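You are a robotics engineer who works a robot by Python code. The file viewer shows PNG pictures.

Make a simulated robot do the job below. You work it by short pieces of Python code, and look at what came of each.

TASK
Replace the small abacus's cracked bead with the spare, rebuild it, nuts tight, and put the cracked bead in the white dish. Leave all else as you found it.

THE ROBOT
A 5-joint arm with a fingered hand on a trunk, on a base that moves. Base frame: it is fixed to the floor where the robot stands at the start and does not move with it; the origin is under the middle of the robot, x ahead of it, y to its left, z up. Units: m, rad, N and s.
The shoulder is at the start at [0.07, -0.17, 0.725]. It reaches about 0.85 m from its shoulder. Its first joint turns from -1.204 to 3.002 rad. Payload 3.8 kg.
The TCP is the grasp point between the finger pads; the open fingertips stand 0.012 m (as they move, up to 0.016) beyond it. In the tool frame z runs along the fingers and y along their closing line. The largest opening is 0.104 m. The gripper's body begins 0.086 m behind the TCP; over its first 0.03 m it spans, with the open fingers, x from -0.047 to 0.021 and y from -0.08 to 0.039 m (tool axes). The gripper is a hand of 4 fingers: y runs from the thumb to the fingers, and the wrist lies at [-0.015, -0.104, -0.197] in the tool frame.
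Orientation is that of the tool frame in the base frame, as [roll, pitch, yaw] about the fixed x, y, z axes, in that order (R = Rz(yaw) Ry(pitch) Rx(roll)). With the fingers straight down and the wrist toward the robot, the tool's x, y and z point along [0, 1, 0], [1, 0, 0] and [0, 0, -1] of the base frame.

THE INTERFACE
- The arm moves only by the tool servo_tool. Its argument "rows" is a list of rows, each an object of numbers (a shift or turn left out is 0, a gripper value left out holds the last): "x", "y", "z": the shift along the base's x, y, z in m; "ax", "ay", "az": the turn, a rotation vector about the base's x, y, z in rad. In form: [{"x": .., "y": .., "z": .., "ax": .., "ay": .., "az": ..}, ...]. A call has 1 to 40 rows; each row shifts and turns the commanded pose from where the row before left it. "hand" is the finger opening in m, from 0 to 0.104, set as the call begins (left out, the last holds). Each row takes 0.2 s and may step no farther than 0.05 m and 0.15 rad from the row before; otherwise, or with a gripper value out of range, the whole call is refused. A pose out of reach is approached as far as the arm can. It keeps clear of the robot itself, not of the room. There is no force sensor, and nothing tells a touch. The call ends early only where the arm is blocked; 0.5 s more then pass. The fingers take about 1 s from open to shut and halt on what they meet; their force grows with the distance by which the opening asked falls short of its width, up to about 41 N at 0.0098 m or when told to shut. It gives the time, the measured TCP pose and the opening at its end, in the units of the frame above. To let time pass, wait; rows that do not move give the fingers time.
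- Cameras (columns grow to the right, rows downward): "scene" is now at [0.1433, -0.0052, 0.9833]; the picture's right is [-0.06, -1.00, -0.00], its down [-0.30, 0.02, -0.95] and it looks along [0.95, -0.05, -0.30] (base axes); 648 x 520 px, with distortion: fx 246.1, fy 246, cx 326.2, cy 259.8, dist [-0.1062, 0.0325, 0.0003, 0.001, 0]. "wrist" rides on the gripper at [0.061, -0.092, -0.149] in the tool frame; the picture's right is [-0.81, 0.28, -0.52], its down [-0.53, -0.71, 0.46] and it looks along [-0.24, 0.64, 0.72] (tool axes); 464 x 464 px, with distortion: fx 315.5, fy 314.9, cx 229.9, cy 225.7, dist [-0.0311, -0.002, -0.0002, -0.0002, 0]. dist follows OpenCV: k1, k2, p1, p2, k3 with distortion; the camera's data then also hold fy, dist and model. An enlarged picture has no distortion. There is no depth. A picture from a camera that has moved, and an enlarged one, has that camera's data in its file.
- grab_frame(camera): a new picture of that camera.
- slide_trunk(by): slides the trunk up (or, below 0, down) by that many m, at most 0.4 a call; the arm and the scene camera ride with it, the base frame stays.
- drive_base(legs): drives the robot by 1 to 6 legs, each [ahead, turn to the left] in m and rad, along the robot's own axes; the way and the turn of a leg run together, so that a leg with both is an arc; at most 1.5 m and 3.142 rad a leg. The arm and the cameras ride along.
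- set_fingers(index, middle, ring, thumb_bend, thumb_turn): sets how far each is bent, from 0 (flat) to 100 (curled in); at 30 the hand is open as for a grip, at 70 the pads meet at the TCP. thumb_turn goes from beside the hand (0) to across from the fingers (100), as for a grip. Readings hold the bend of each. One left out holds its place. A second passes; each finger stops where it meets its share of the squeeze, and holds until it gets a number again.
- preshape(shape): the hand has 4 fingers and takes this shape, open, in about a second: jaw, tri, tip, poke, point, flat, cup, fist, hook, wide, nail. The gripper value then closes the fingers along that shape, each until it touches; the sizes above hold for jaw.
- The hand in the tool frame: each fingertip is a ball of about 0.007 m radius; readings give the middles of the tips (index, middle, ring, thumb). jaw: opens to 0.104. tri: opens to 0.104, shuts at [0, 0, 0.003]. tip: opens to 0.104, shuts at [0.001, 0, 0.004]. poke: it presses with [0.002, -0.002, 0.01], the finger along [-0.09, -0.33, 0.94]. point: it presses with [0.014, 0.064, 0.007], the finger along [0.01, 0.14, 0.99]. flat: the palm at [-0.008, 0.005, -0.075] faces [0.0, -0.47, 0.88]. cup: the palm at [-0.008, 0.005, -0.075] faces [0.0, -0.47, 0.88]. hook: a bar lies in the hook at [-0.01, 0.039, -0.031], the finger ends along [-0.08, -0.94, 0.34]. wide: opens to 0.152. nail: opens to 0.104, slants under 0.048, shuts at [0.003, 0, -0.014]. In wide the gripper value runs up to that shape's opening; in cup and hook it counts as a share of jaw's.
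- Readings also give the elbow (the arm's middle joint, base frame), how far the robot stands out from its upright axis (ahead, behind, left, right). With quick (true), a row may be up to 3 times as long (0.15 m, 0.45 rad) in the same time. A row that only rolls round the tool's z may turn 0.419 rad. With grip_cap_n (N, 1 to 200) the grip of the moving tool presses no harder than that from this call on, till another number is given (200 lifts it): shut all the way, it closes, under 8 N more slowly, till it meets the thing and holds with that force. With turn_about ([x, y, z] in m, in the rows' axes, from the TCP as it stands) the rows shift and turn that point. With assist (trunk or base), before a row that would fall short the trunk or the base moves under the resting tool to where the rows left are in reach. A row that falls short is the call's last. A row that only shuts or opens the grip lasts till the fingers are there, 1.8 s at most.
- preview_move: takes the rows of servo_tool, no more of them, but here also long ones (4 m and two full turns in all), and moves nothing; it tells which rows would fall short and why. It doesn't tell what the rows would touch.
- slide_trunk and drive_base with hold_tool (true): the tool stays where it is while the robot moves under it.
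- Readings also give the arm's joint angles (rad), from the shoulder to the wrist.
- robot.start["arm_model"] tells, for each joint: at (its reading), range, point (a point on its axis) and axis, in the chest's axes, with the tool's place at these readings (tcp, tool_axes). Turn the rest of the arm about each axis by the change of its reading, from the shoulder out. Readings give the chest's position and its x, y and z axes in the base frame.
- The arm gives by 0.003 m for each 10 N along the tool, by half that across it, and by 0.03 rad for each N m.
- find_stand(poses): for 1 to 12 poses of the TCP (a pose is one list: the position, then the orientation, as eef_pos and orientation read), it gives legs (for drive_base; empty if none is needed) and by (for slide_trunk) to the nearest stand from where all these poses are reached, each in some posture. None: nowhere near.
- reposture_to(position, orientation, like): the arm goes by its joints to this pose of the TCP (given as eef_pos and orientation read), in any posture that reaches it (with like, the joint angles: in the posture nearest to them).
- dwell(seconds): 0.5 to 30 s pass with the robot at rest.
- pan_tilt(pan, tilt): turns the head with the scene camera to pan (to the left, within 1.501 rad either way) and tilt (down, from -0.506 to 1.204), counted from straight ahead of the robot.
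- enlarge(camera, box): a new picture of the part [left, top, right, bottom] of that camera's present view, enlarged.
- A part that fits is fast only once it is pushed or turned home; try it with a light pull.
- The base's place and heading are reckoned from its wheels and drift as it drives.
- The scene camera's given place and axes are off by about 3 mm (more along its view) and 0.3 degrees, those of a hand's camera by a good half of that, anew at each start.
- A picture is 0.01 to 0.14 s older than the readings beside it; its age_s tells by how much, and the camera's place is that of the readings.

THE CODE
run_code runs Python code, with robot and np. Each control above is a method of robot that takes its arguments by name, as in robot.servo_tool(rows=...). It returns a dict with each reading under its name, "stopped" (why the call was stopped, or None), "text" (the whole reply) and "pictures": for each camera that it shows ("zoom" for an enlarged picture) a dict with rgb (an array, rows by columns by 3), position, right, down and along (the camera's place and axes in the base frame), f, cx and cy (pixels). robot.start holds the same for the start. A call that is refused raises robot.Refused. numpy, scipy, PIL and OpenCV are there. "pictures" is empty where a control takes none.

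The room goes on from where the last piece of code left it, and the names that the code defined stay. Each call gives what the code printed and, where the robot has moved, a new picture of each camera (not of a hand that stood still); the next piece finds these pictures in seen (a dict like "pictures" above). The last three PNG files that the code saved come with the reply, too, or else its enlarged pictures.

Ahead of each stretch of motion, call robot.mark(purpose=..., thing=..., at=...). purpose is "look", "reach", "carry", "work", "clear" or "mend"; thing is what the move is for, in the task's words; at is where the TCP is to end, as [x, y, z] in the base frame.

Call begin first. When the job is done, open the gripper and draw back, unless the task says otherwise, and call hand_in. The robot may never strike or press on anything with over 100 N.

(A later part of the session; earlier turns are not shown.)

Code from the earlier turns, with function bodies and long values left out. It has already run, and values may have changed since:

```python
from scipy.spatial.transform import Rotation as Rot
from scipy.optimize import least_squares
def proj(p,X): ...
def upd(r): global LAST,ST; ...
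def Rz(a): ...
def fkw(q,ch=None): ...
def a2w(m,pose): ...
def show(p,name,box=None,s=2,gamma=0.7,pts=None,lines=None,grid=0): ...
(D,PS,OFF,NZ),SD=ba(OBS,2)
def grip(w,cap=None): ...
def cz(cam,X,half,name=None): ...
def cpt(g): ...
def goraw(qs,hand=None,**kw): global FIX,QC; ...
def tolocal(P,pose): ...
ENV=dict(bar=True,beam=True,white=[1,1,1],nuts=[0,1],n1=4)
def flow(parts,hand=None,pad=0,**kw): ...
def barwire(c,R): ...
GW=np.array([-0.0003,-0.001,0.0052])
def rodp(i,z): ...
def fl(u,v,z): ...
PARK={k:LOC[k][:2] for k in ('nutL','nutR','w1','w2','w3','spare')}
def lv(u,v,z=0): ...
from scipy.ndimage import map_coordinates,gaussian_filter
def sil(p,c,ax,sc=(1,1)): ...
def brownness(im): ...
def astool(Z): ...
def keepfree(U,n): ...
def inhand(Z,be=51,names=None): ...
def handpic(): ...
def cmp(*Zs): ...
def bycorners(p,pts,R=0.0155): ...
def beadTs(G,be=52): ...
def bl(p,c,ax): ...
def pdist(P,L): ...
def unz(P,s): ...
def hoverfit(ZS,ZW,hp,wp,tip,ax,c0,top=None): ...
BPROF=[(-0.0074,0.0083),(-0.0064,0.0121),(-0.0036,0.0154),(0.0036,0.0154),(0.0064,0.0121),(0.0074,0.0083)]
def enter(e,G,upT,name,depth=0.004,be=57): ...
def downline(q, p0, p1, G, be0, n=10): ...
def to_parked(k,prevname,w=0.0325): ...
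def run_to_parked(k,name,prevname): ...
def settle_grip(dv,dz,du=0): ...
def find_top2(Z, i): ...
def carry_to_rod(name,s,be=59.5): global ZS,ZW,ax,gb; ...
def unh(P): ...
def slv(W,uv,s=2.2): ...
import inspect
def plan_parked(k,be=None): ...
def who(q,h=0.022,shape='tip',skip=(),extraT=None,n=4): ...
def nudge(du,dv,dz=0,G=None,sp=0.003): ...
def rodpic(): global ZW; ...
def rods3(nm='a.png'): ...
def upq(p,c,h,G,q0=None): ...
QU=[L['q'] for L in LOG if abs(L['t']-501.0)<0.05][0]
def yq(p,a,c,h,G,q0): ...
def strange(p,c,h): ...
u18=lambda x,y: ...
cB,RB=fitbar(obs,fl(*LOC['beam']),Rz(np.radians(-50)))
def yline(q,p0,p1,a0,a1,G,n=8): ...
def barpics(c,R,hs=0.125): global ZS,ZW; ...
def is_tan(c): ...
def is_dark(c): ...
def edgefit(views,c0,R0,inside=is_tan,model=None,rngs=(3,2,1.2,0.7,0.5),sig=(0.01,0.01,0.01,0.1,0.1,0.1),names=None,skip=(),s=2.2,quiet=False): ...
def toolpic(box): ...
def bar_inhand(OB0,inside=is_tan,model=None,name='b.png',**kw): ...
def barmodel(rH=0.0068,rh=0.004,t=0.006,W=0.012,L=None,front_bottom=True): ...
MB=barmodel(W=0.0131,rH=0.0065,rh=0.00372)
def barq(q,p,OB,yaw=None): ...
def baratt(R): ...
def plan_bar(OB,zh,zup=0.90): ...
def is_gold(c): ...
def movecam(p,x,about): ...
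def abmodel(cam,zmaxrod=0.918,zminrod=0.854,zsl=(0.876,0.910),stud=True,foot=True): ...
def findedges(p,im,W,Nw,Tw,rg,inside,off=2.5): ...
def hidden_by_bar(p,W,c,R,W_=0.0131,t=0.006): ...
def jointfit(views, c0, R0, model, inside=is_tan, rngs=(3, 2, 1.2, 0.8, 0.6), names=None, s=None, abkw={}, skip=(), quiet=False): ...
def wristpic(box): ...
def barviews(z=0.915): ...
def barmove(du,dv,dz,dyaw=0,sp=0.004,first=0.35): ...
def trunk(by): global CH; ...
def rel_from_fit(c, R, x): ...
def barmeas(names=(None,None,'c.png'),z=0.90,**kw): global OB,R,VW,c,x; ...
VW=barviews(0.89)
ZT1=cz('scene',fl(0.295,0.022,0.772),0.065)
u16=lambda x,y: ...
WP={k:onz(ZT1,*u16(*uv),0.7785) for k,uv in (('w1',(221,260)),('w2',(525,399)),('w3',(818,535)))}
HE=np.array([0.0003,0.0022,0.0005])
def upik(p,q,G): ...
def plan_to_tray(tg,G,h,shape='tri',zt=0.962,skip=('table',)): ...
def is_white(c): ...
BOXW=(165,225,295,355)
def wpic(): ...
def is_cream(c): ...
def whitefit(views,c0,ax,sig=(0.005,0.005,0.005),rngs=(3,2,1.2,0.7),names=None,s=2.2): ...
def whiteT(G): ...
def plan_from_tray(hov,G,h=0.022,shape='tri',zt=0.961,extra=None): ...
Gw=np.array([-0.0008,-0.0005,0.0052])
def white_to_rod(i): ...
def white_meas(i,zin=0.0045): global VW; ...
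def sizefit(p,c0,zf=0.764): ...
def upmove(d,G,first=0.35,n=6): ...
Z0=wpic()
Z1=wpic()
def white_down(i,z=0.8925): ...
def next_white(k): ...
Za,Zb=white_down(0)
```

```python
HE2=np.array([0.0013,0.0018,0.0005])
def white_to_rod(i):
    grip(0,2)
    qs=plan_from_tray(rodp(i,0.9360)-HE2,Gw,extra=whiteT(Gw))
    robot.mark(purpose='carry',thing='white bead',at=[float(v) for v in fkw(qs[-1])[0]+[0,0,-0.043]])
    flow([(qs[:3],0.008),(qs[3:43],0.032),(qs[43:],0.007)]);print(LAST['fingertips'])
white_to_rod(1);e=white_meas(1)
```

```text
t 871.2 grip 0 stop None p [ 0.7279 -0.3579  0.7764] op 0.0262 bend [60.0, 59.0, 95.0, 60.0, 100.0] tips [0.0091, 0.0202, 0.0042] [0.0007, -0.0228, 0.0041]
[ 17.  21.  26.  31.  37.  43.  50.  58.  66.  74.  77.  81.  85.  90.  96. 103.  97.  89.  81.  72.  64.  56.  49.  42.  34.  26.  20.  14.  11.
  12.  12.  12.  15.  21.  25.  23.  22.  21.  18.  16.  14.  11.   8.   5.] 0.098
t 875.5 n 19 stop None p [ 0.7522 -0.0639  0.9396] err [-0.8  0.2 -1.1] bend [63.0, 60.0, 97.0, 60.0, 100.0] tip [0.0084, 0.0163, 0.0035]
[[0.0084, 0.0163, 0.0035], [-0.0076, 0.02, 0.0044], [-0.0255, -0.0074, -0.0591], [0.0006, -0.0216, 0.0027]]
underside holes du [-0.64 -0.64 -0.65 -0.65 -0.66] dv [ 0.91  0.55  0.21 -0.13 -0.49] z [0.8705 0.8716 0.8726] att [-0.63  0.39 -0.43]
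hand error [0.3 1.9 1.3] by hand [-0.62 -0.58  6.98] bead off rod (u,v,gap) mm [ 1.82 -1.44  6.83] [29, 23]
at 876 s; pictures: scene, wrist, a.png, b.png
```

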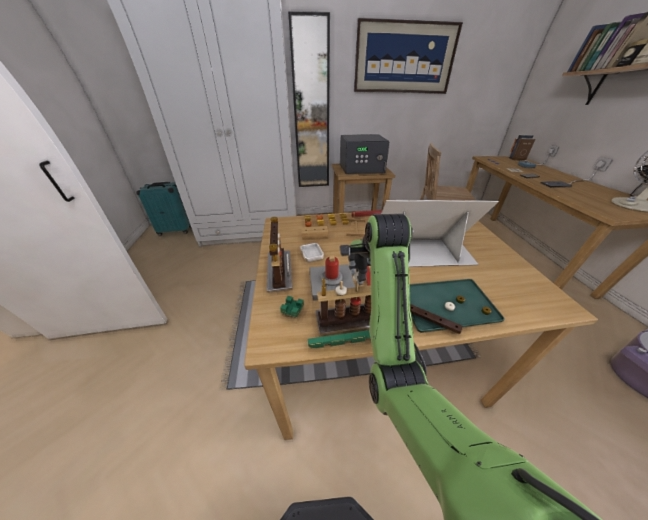

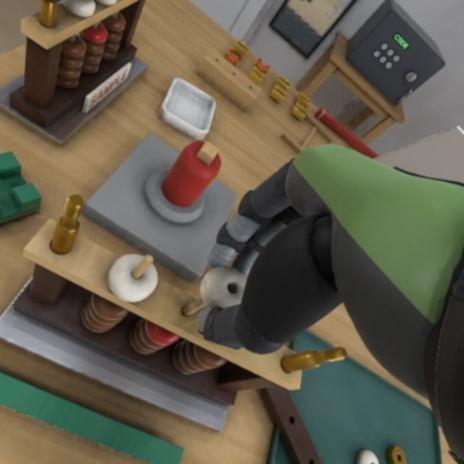

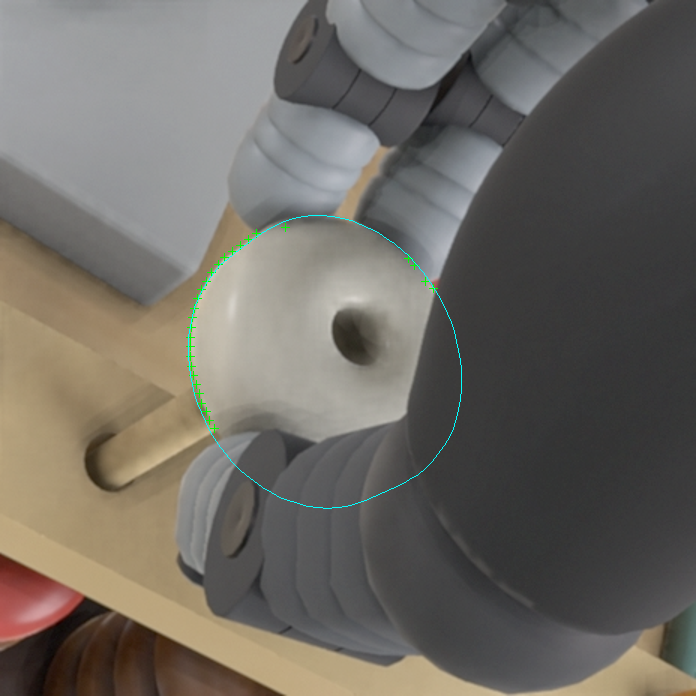

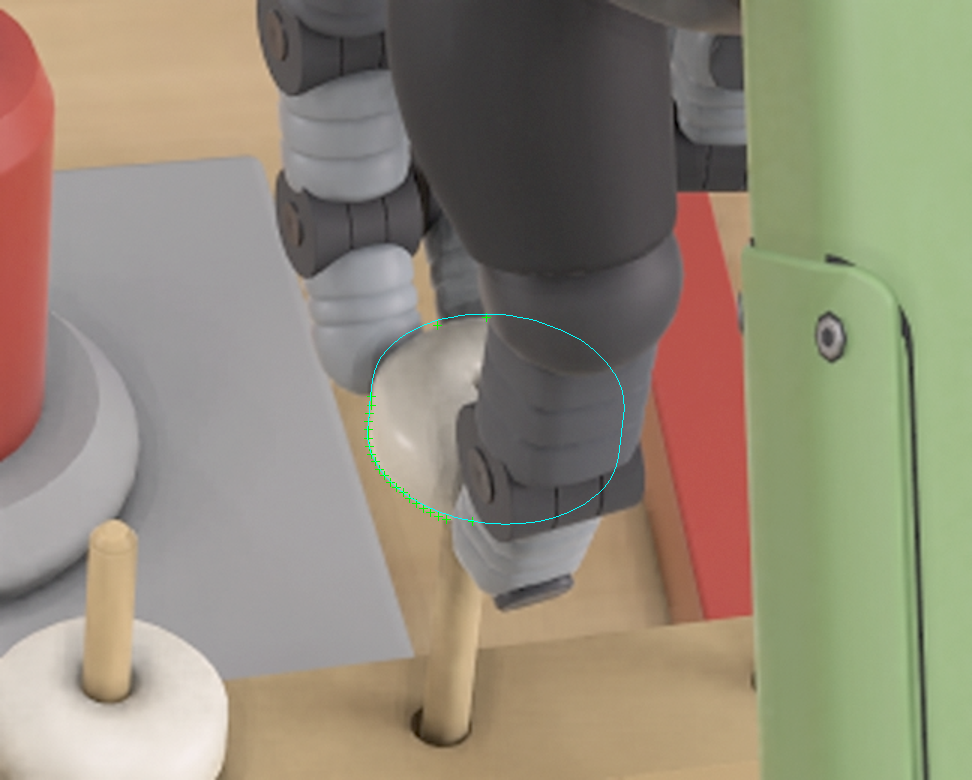

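```python
Z0=wpic()
flow([(upmove(lv(-0.0017,0.0006,-0.0125),Gw),0.003)]);print(LAST['fingertips'])
Z1=wpic();cmp(Z0,Z1);show(cz('scene',rodp(1,0.92),0.035),'b.png',None,1.3)
```

```text
t 877.0 n 5 stop None p [ 0.7545 -0.063   0.9283] err [ 0.7 -0.5  0.1] bend [63.0, 60.0, 97.0, 60.0, 100.0] tip [0.0084, 0.0163, 0.0035]
[[0.0084, 0.0163, 0.0035], [-0.0076, 0.02, 0.0044], [-0.0255, -0.0074, -0.0591], [0.0006, -0.0216, 0.0027]]
at 877 s; pictures: scene, wrist, a.png, b.png
```

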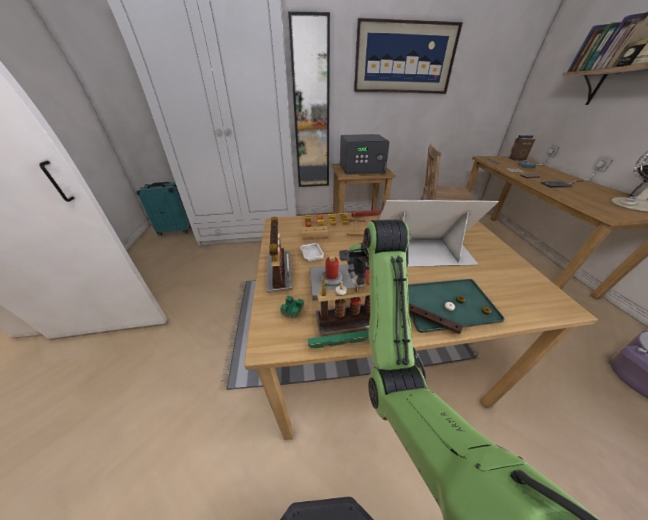

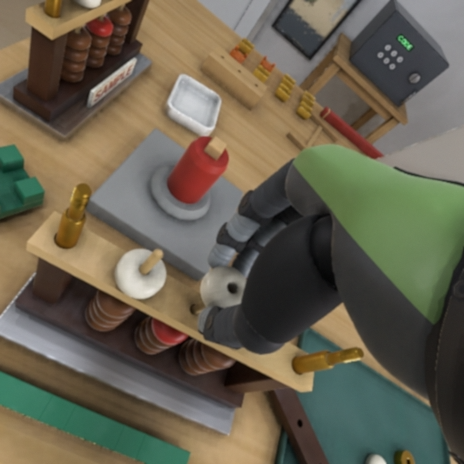

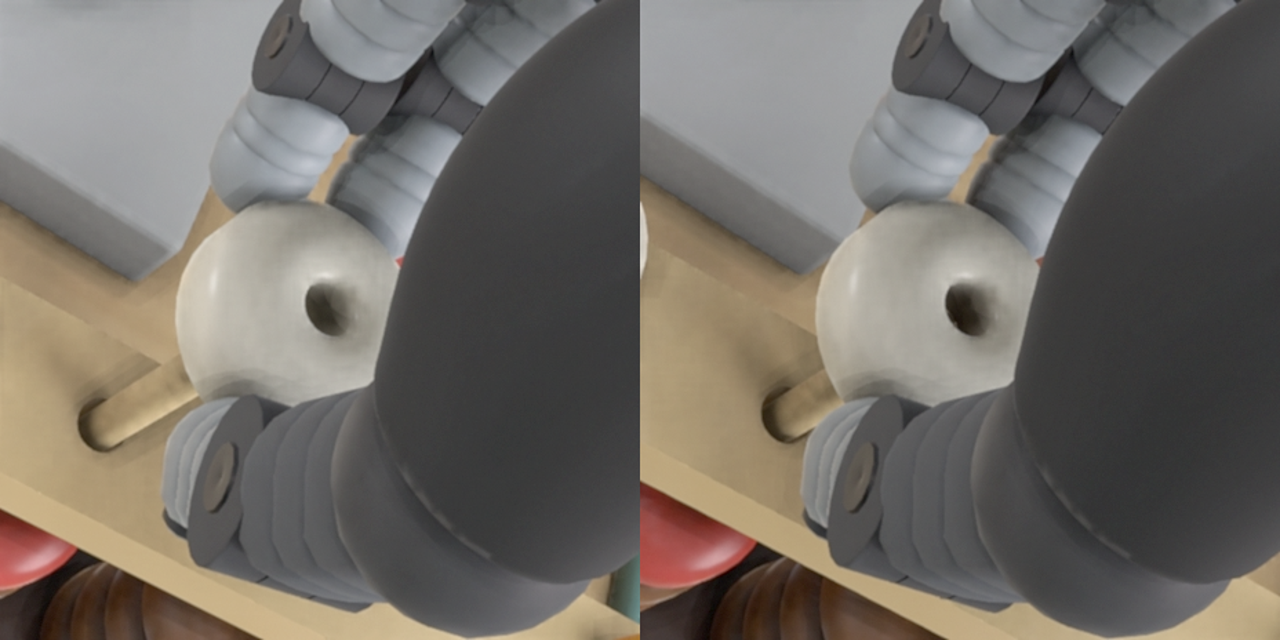

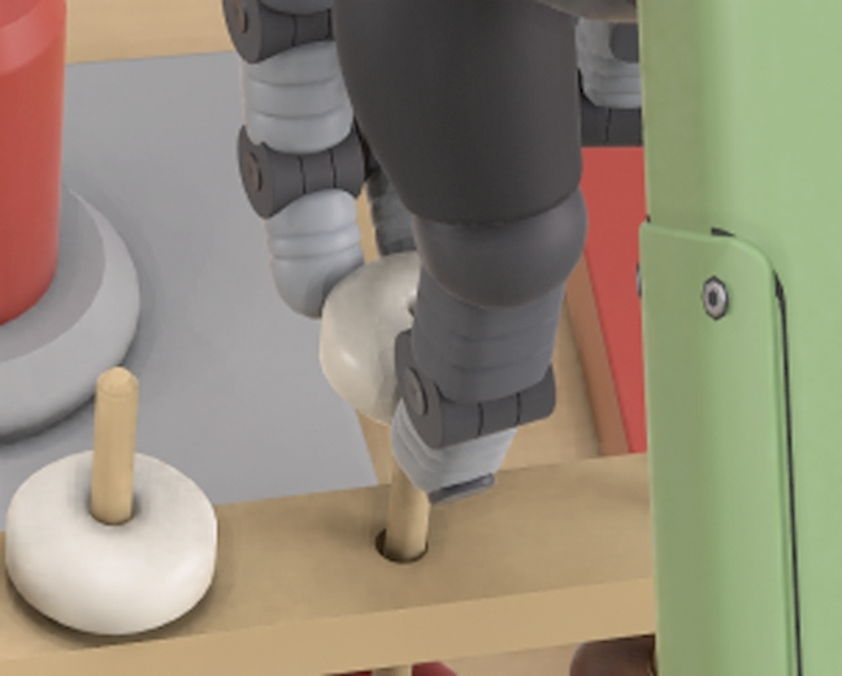

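```python
flow([(upmove([0,0,-0.010],Gw),0.005)]);Zm=wpic()
d=np.abs(Zm['rgb'][150:280,125:200].astype(float)-Z1['rgb'][150:280,125:200]).mean();print('change',d,LAST['fingertips']);cmp(Z1,Zm)
```

```text
t 877.9 n 3 stop None p [ 0.7543 -0.0616  0.9178] err [ 0.5  0.9 -0.4] bend [63.0, 60.0, 97.0, 60.0, 100.0] tip [0.0084, 0.0163, 0.0035]
change 12.933435897435897 [[0.0084, 0.0163, 0.0035], [-0.0076, 0.02, 0.0044], [-0.0255, -0.0074, -0.0591], [0.0006, -0.0216, 0.0027]]
at 878 s; pictures: scene, wrist, a.png
```

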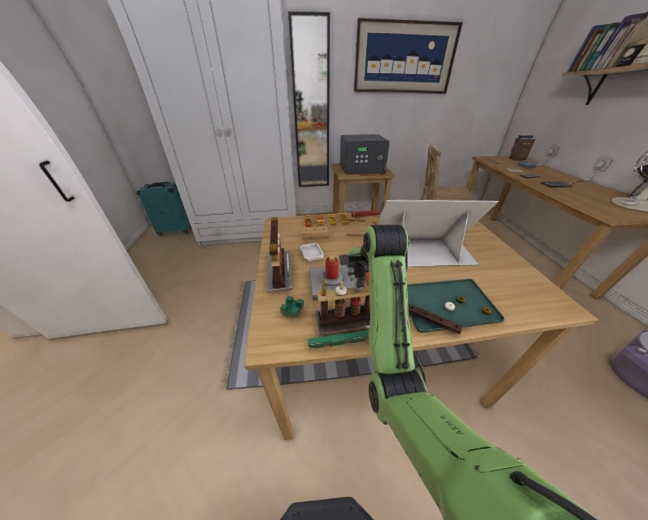

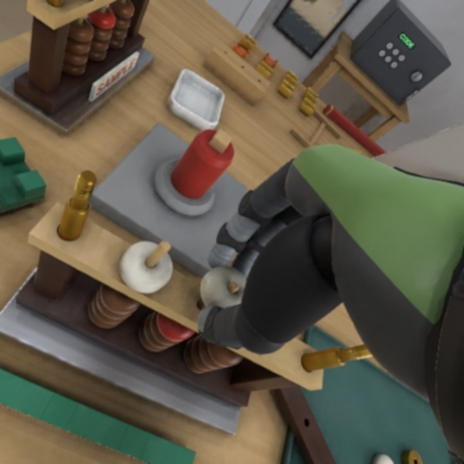

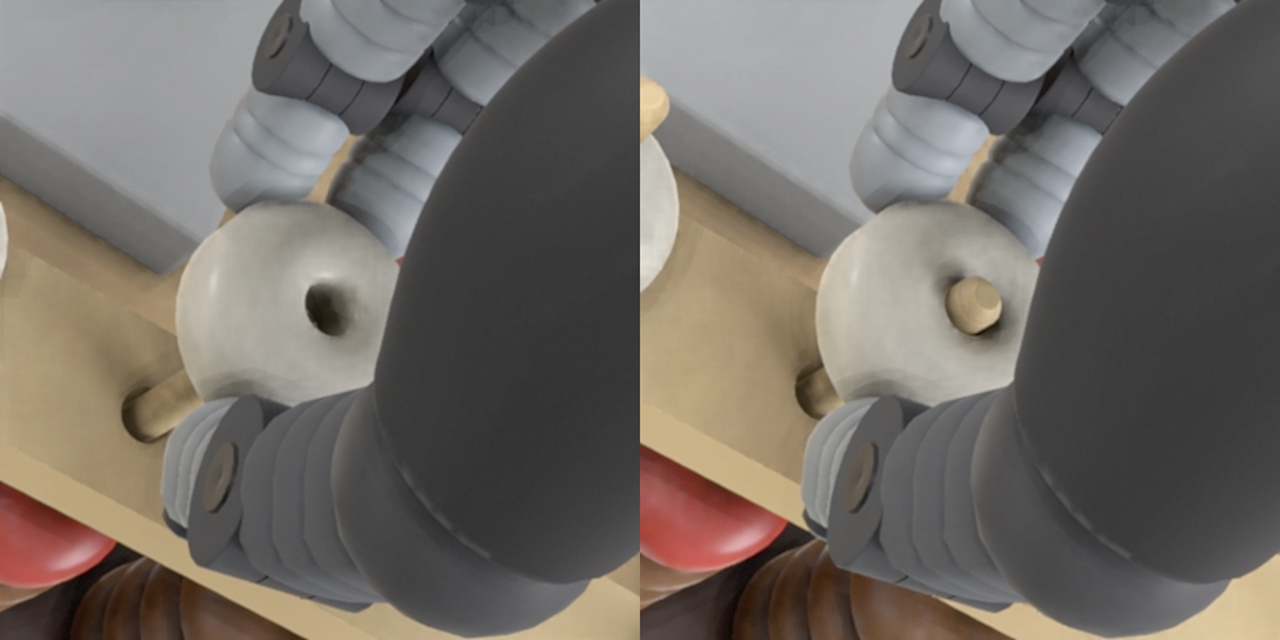

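```python
Za,Zb=white_down(1);cmp(Za,Zb)
next_white('w3');show(cz('scene',rodp(1,0.89),0.11),'c.png',None,1.5)
```

```text
t 879.1 n 4 stop None p [ 0.7532 -0.0631  0.8979] err [-0.6 -0.6  0.2] bend [63.0, 60.0, 97.0, 60.0, 100.0] tip [0.0084, 0.0163, 0.0035]
t 880.2 grip 0.045 stop None p [ 0.7532 -0.0632  0.8982] op 0.0429 bend [52.0, 53.0, 95.0, 55.0, 100.0] tips [0.0092, 0.0303, 0.0045] [-0.0003, -0.0295, 0.0026]
[(-1.6, 'middle', 'p_nutR', 47), (19.8, 'thumb', 'rod2', 0), (20.2, 'middle', 'white2', 0), (23.1, 'thumb', 'bars', 47)] 0.09
t 884.7 n 20 stop None p [ 0.6916 -0.3816  0.7758] err [-0.   0.1  0.8] bend [52.0, 53.0, 95.0, 55.0, 100.0] tip [0.0092, 0.0303, 0.0045]
at 885 s; pictures: scene, wrist, a.png, b.png, c.png
```

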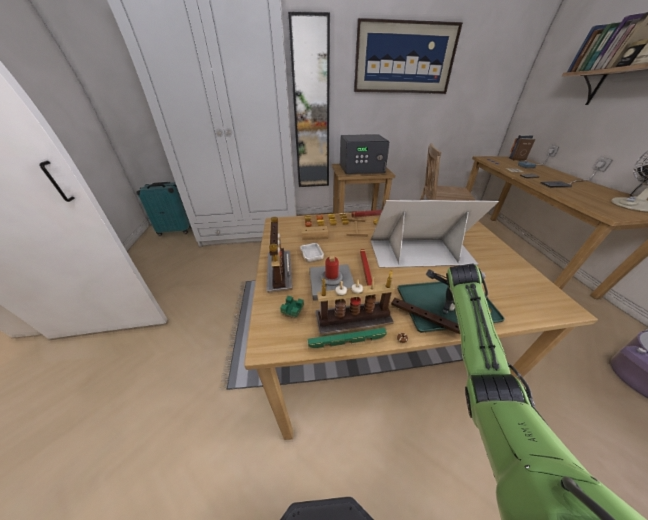

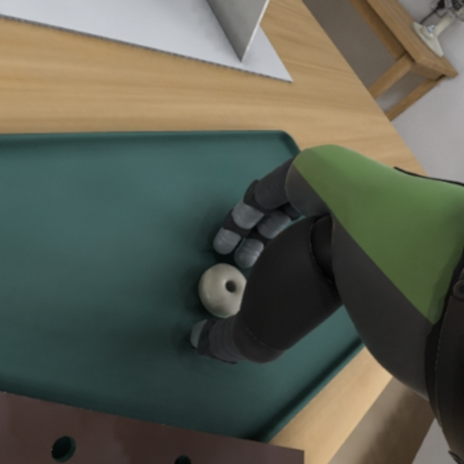

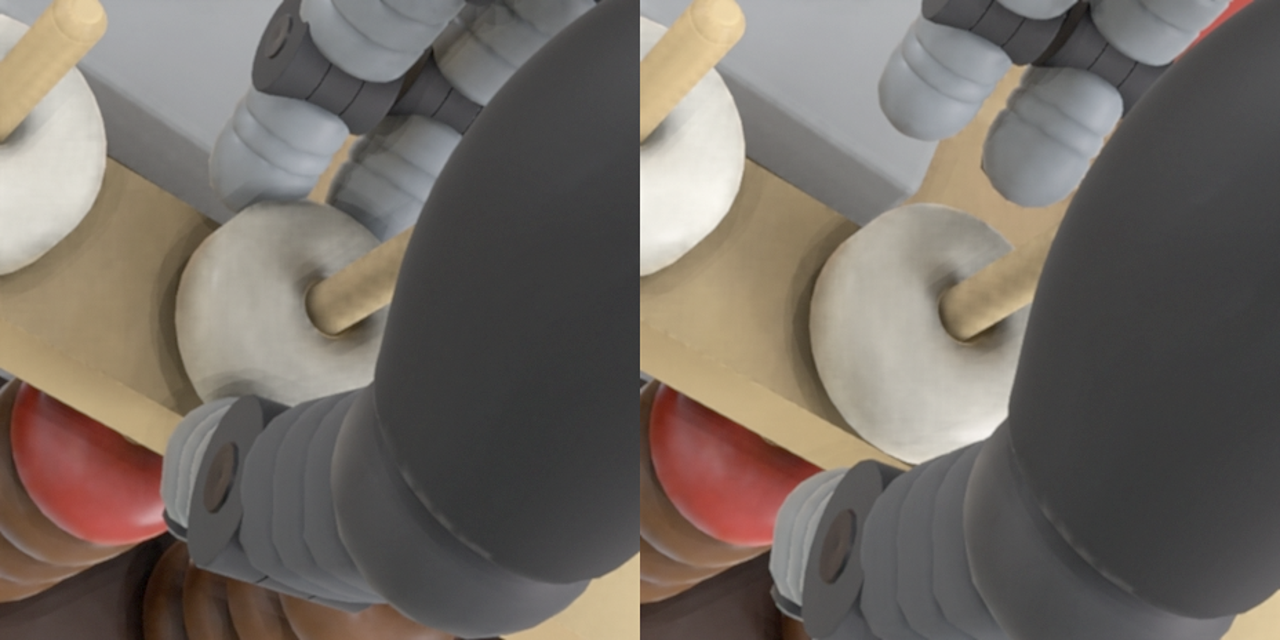

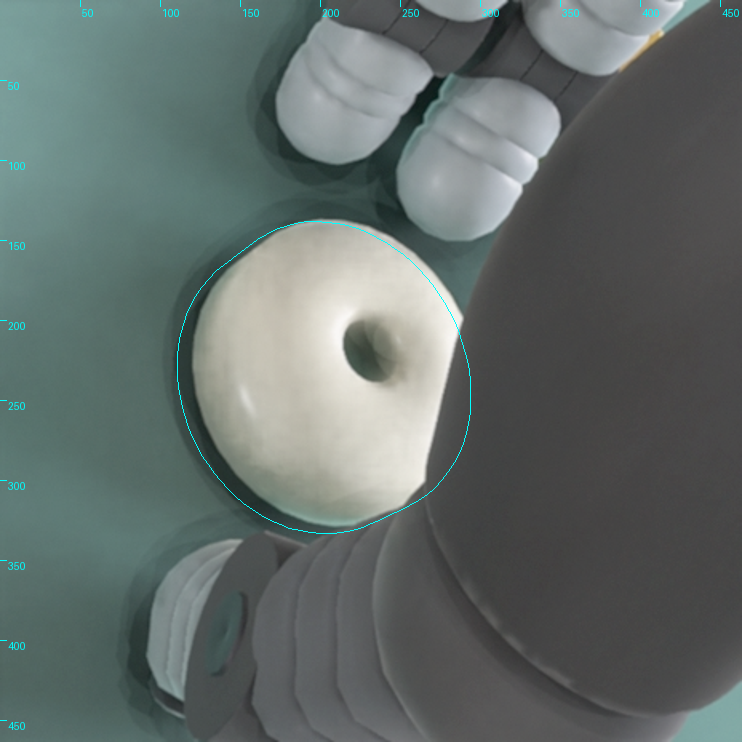

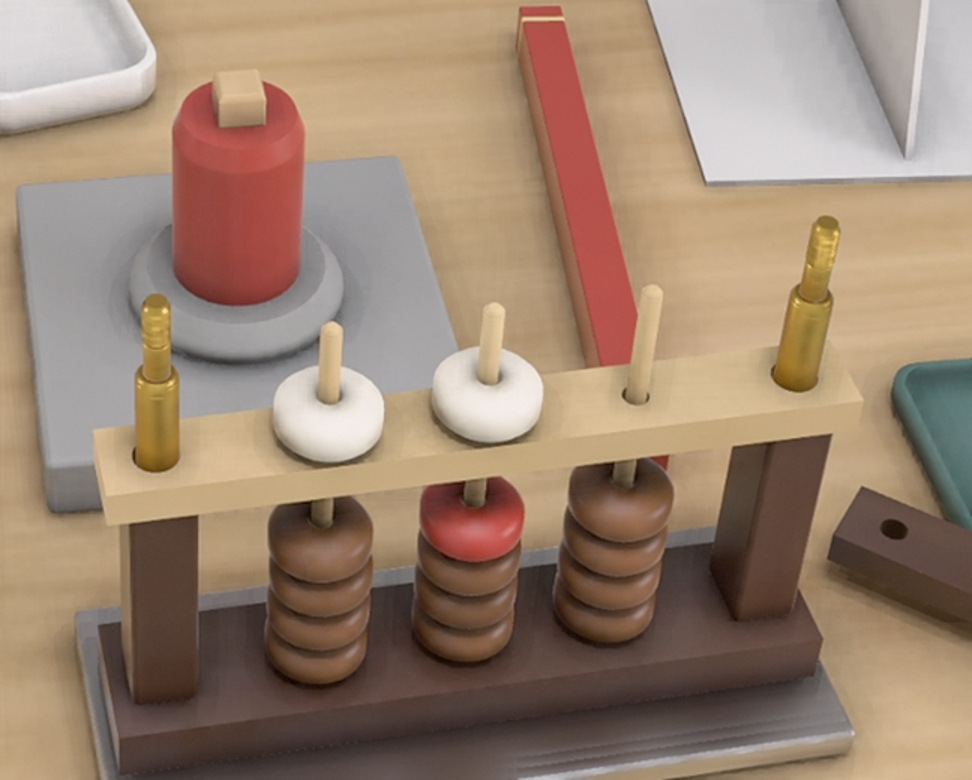

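```python
print([who(upik(rodp(2,z)-HE2,QU,Gw),0.03,'tri',skip=('rod3','beam'),n=2) for z in (0.92,0.905,0.8925)])
white_to_rod(2);e=white_meas(2)
```

```text
[[(11.6, 'curl', 'postR'), (29.8, 'middle', 'postR')], [(4.9, 'curl', 'postR'), (29.6, 'middle', 'postR')], [(4.0, 'curl', 'postR'), (23.8, 'palm', 'postR')]]
t 885.4 grip 0 stop None p [ 0.692  -0.3811  0.7761] op 0.029 bend [59.0, 59.0, 95.0, 58.0, 100.0] tips [0.0082, 0.0192, 0.0041] [0.0001, -0.0246, 0.0027]
[ 16.  20.  24.  28.  33.  39.  45.  52.  60.  68.  72.  78.  83.  89.  95. 101. 106. 111. 113. 105.  97.  88.  79.  71.  63.  54.  46.  37.  29.
  22.  15.  12.  11.  13.  13.  14.  18.  23.  26.  23.  19.  15.  10.   5.] 0.098
t 889.8 n 19 stop None p [ 0.7459 -0.1098  0.9413] err [-1.1 -0.3  0.6] bend [63.0, 61.0, 98.0, 61.0, 100.0] tip [0.0093, 0.0161, 0.004]
[[0.0093, 0.0161, 0.004], [-0.0081, 0.0188, 0.0038], [-0.0259, -0.0066, -0.0588], [0.0, -0.0219, 0.0034]]
underside holes du [2.53 2.51 2.48 2.45 2.43] dv [9.55 8.22 6.95 5.68 4.35] z [0.8634 0.8652 0.867 ] att [-1.11  0.24 -1.6 ]
hand error [ 6.  -0.6 -3.5] by hand [1.28 4.24 2.24] bead off rod (u,v,gap) mm [2.71 2.25 2.05] [31, 34]
at 890 s; pictures: scene, wrist, a.png, b.png
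```

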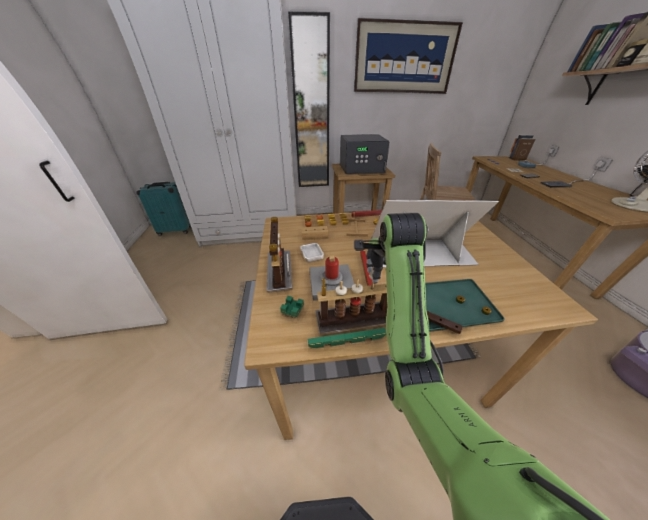

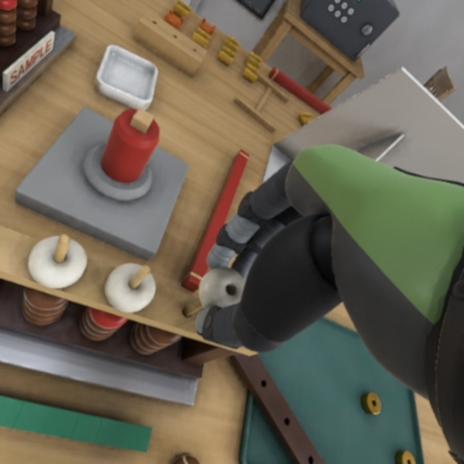

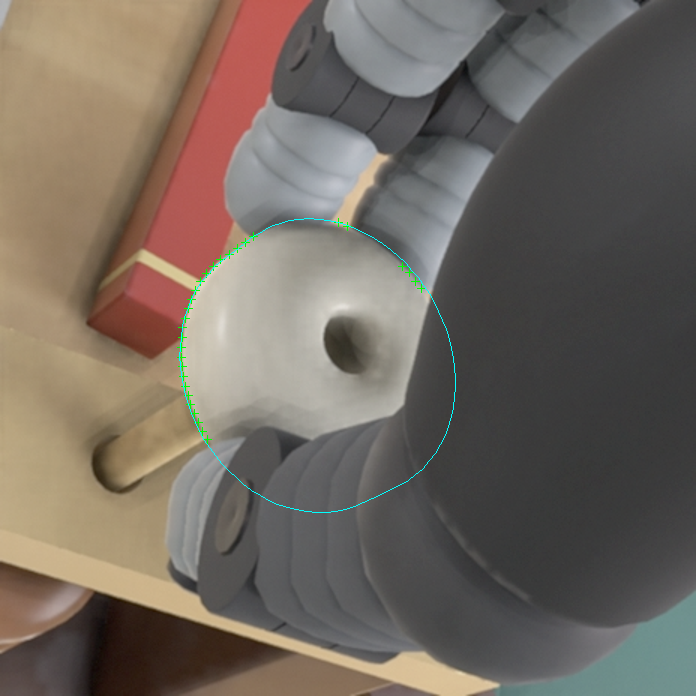

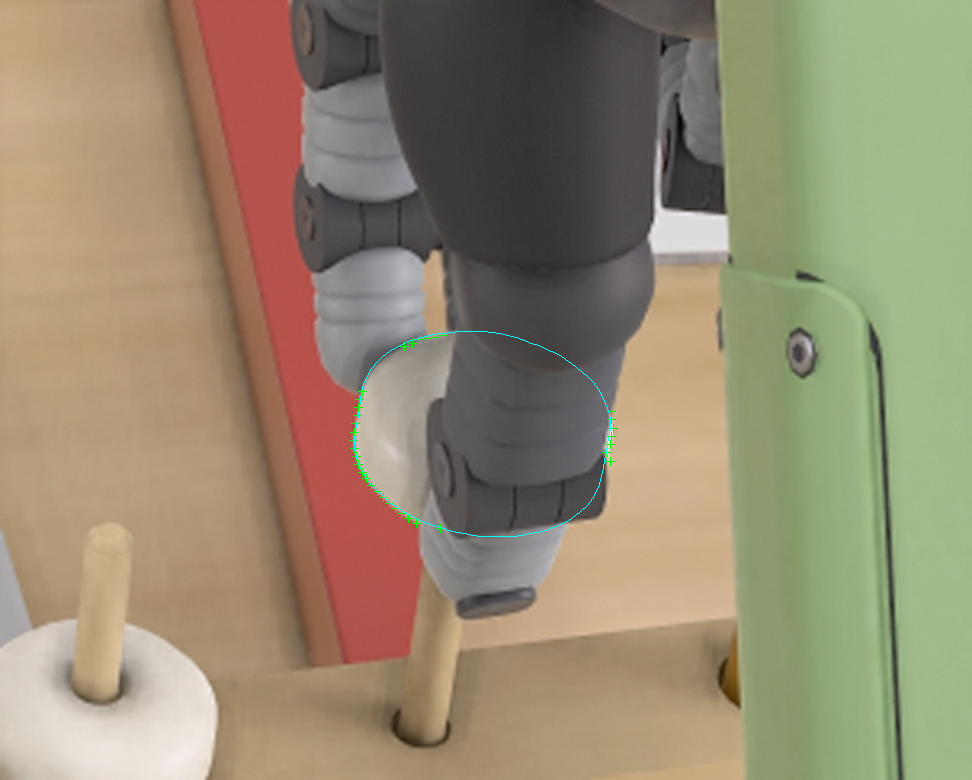

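```python
src=inspect.getsource(jointfit)
src=src.replace("skip=(),quiet=False):","skip=(),quiet=False,fixbar=False):").replace("        return cams,about+M@","        if fixbar: return cams,np.array(c0),R0\n        return cams,about+M@")
exec(src)
cBeam=a2w((-0.0006,0.0002,0.8770),PS[1]);RBeam=Rz(PS[1][2]+np.radians(-0.38))
def camerr(views,**kw):
    return jointfit(views,cBeam,RBeam,MB,quiet=True,rngs=(3,2,1.2,0.8,0.6),abkw=dict(zminrod=0.902,zsl=(0.886,0.911),foot=False),fixbar=True,**kw)[2]
def white_meas(i,zin=0.0055):
    global VW
    Gp=np.array([-0.0003,0.0,zin]);c0=cpt(Gp);VW=[(wristpic((0,170,200,370)),0),(wristpic((150,250,340,440)),0),(cz('scene',a2w(((i-1)*D['Lr']-0.03,0,0.912),PS[1]),0.07),1)]
    x=camerr(VW,names=['c.png',None,None])
    about=a2w((0,0,0.92),PS[1]);W=movecam(wristpic(BOXW),x[:6],about);S=movecam(cz('scene',c0,0.035),x[6:12],about)
    c1=about+Rot.from_rotvec(x[3:6]).as_matrix()@(c0-about)+x[:3];off=lambda c:tolocal(c[None],PS[1])[0]-[(i-1)*D['Lr'],0,0.923+0.0075]
    c,n=whitefit([W,S],c1,-fkw(QC)[1][:,2],sig=(.002,.002,.0002),names=['a.png','b.png'],s=1.5)
    e=off(c);print('hand error',(x[:3]*1000).round(1),np.degrees(x[3:6]).round(2),'by hand',(off(c1)*1000).round(2),'bead off rod (u,v,gap) mm',(e*1000).round(2),n);return e
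e=white_meas(2)
```

```text
underside holes du [-0.6 -0.6 -0.6 -0.6 -0.6] dv [ 0.82  0.5   0.2  -0.1  -0.42] z [0.871 0.871 0.871] att [ 0.    0.   -0.38]
hand error [-0.6  3.4  2.6] [-0.02 -0.76 -0.56] by hand [-1.76 -2.17  7.23] bead off rod (u,v,gap) mm [ 0.2  -3.6   7.08] [33, 31]
at 890 s; pictures: c.png, a.png, b.png
```

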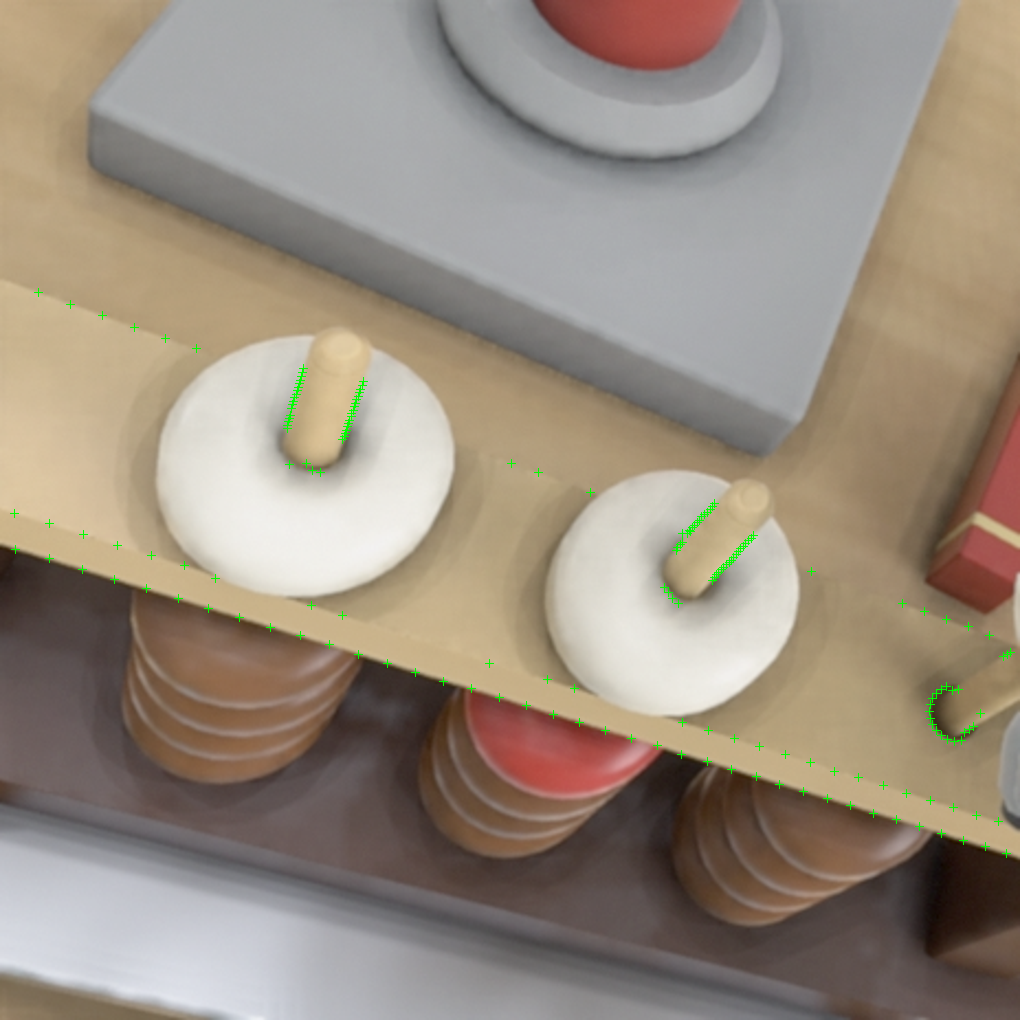

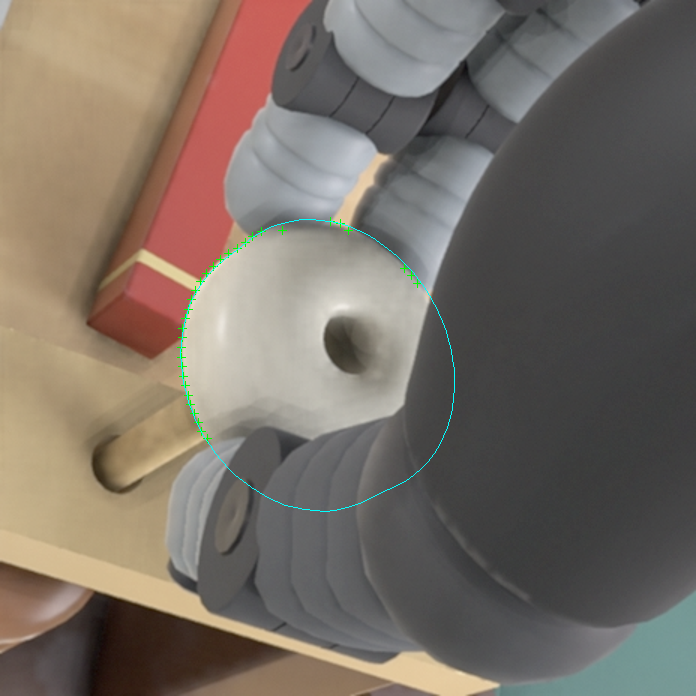

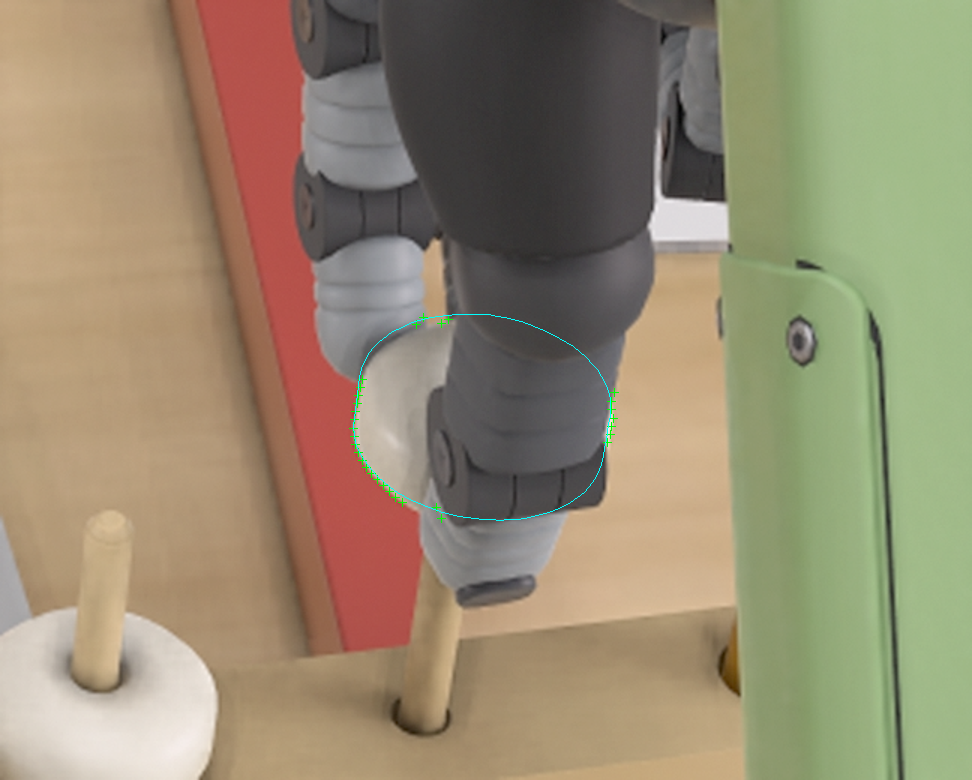

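```python
Z0=wpic()
flow([(upmove(lv(-0.001,0.0017,-0.013),Gw),0.003)]);print(LAST['fingertips'])
Z1=wpic();cmp(Z0,Z1)
```

```text
t 891.1 n 5 stop None p [ 0.748  -0.1103  0.9266] err [-0.8 -1.6 -1.1] bend [63.0, 61.0, 98.0, 61.0, 100.0] tip [0.0093, 0.0161, 0.004]
[[0.0093, 0.0161, 0.004], [-0.0081, 0.0188, 0.0038], [-0.0259, -0.0066, -0.0588], [0.0, -0.0219, 0.0034]]
at 891 s; pictures: scene, wrist, a.png
```

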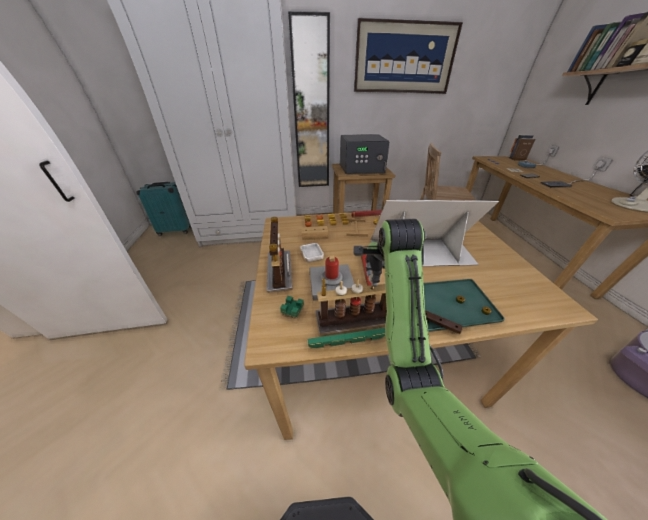

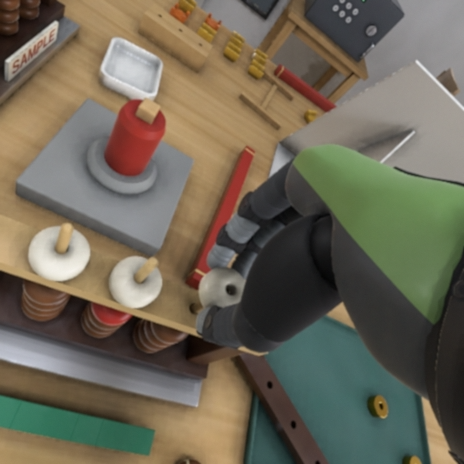

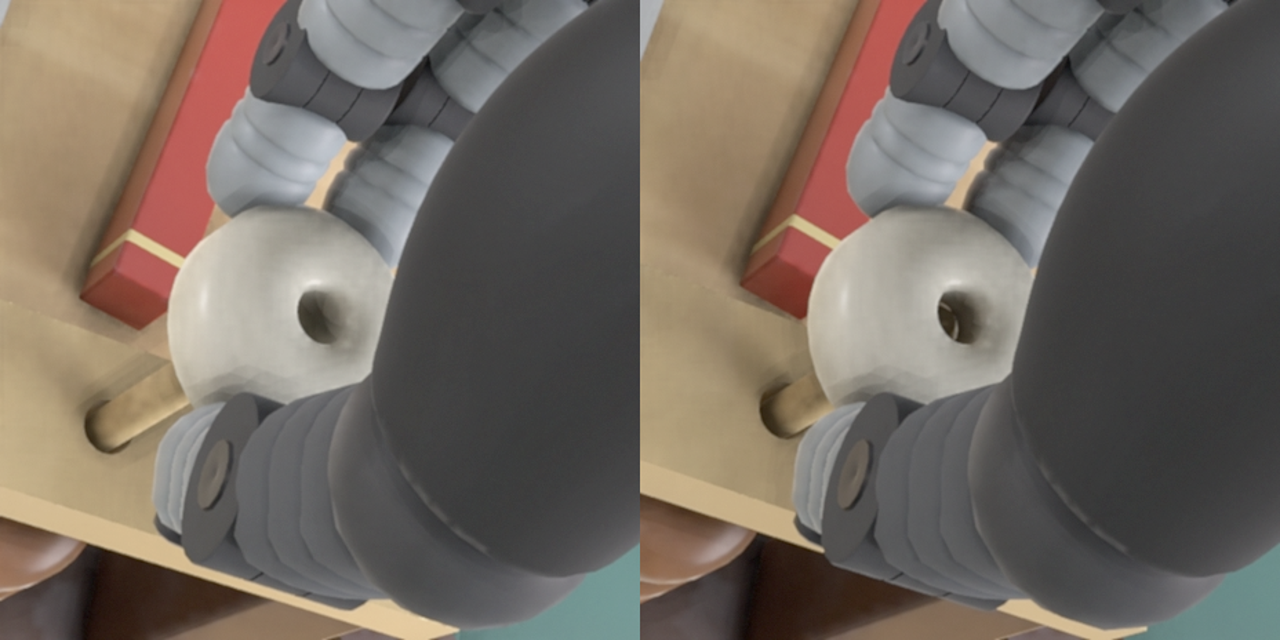

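```python
Za,Zb=white_down(2,0.894);cmp(Za,Zb)
Zw_=wristpic((200,330,340,464));Zs_=cz('scene',fl(0.26,-0.06,0.78),0.07)
cT0=np.r_[cB[:2],0.777];RT0=Rz(np.radians(-52))
show(Zw_,'b.png',None,2,grid=50,lines=[proj(Zw_,np.array(l)) for l in barwire(cT0,RT0)]);show(Zs_,'c.png',None,1.6,grid=50,lines=[proj(Zs_,np.array(l)) for l in barwire(cT0,RT0)])
```

```text
t 892.5 n 5 stop None p [ 0.7483 -0.11    0.899 ] err [-0.5 -1.3 -0.2] bend [63.0, 61.0, 98.0, 61.0, 100.0] tip [0.0093, 0.0161, 0.004]
t 893.9 grip 0.045 stop None p [ 0.7483 -0.11    0.8991] op 0.0439 bend [52.0, 52.0, 95.0, 53.0, 100.0] tips [0.0089, 0.0304, 0.004] [-0.0001, -0.0316, 0.0033]
at 894 s; pictures: scene, wrist, a.png, b.png, c.png
```

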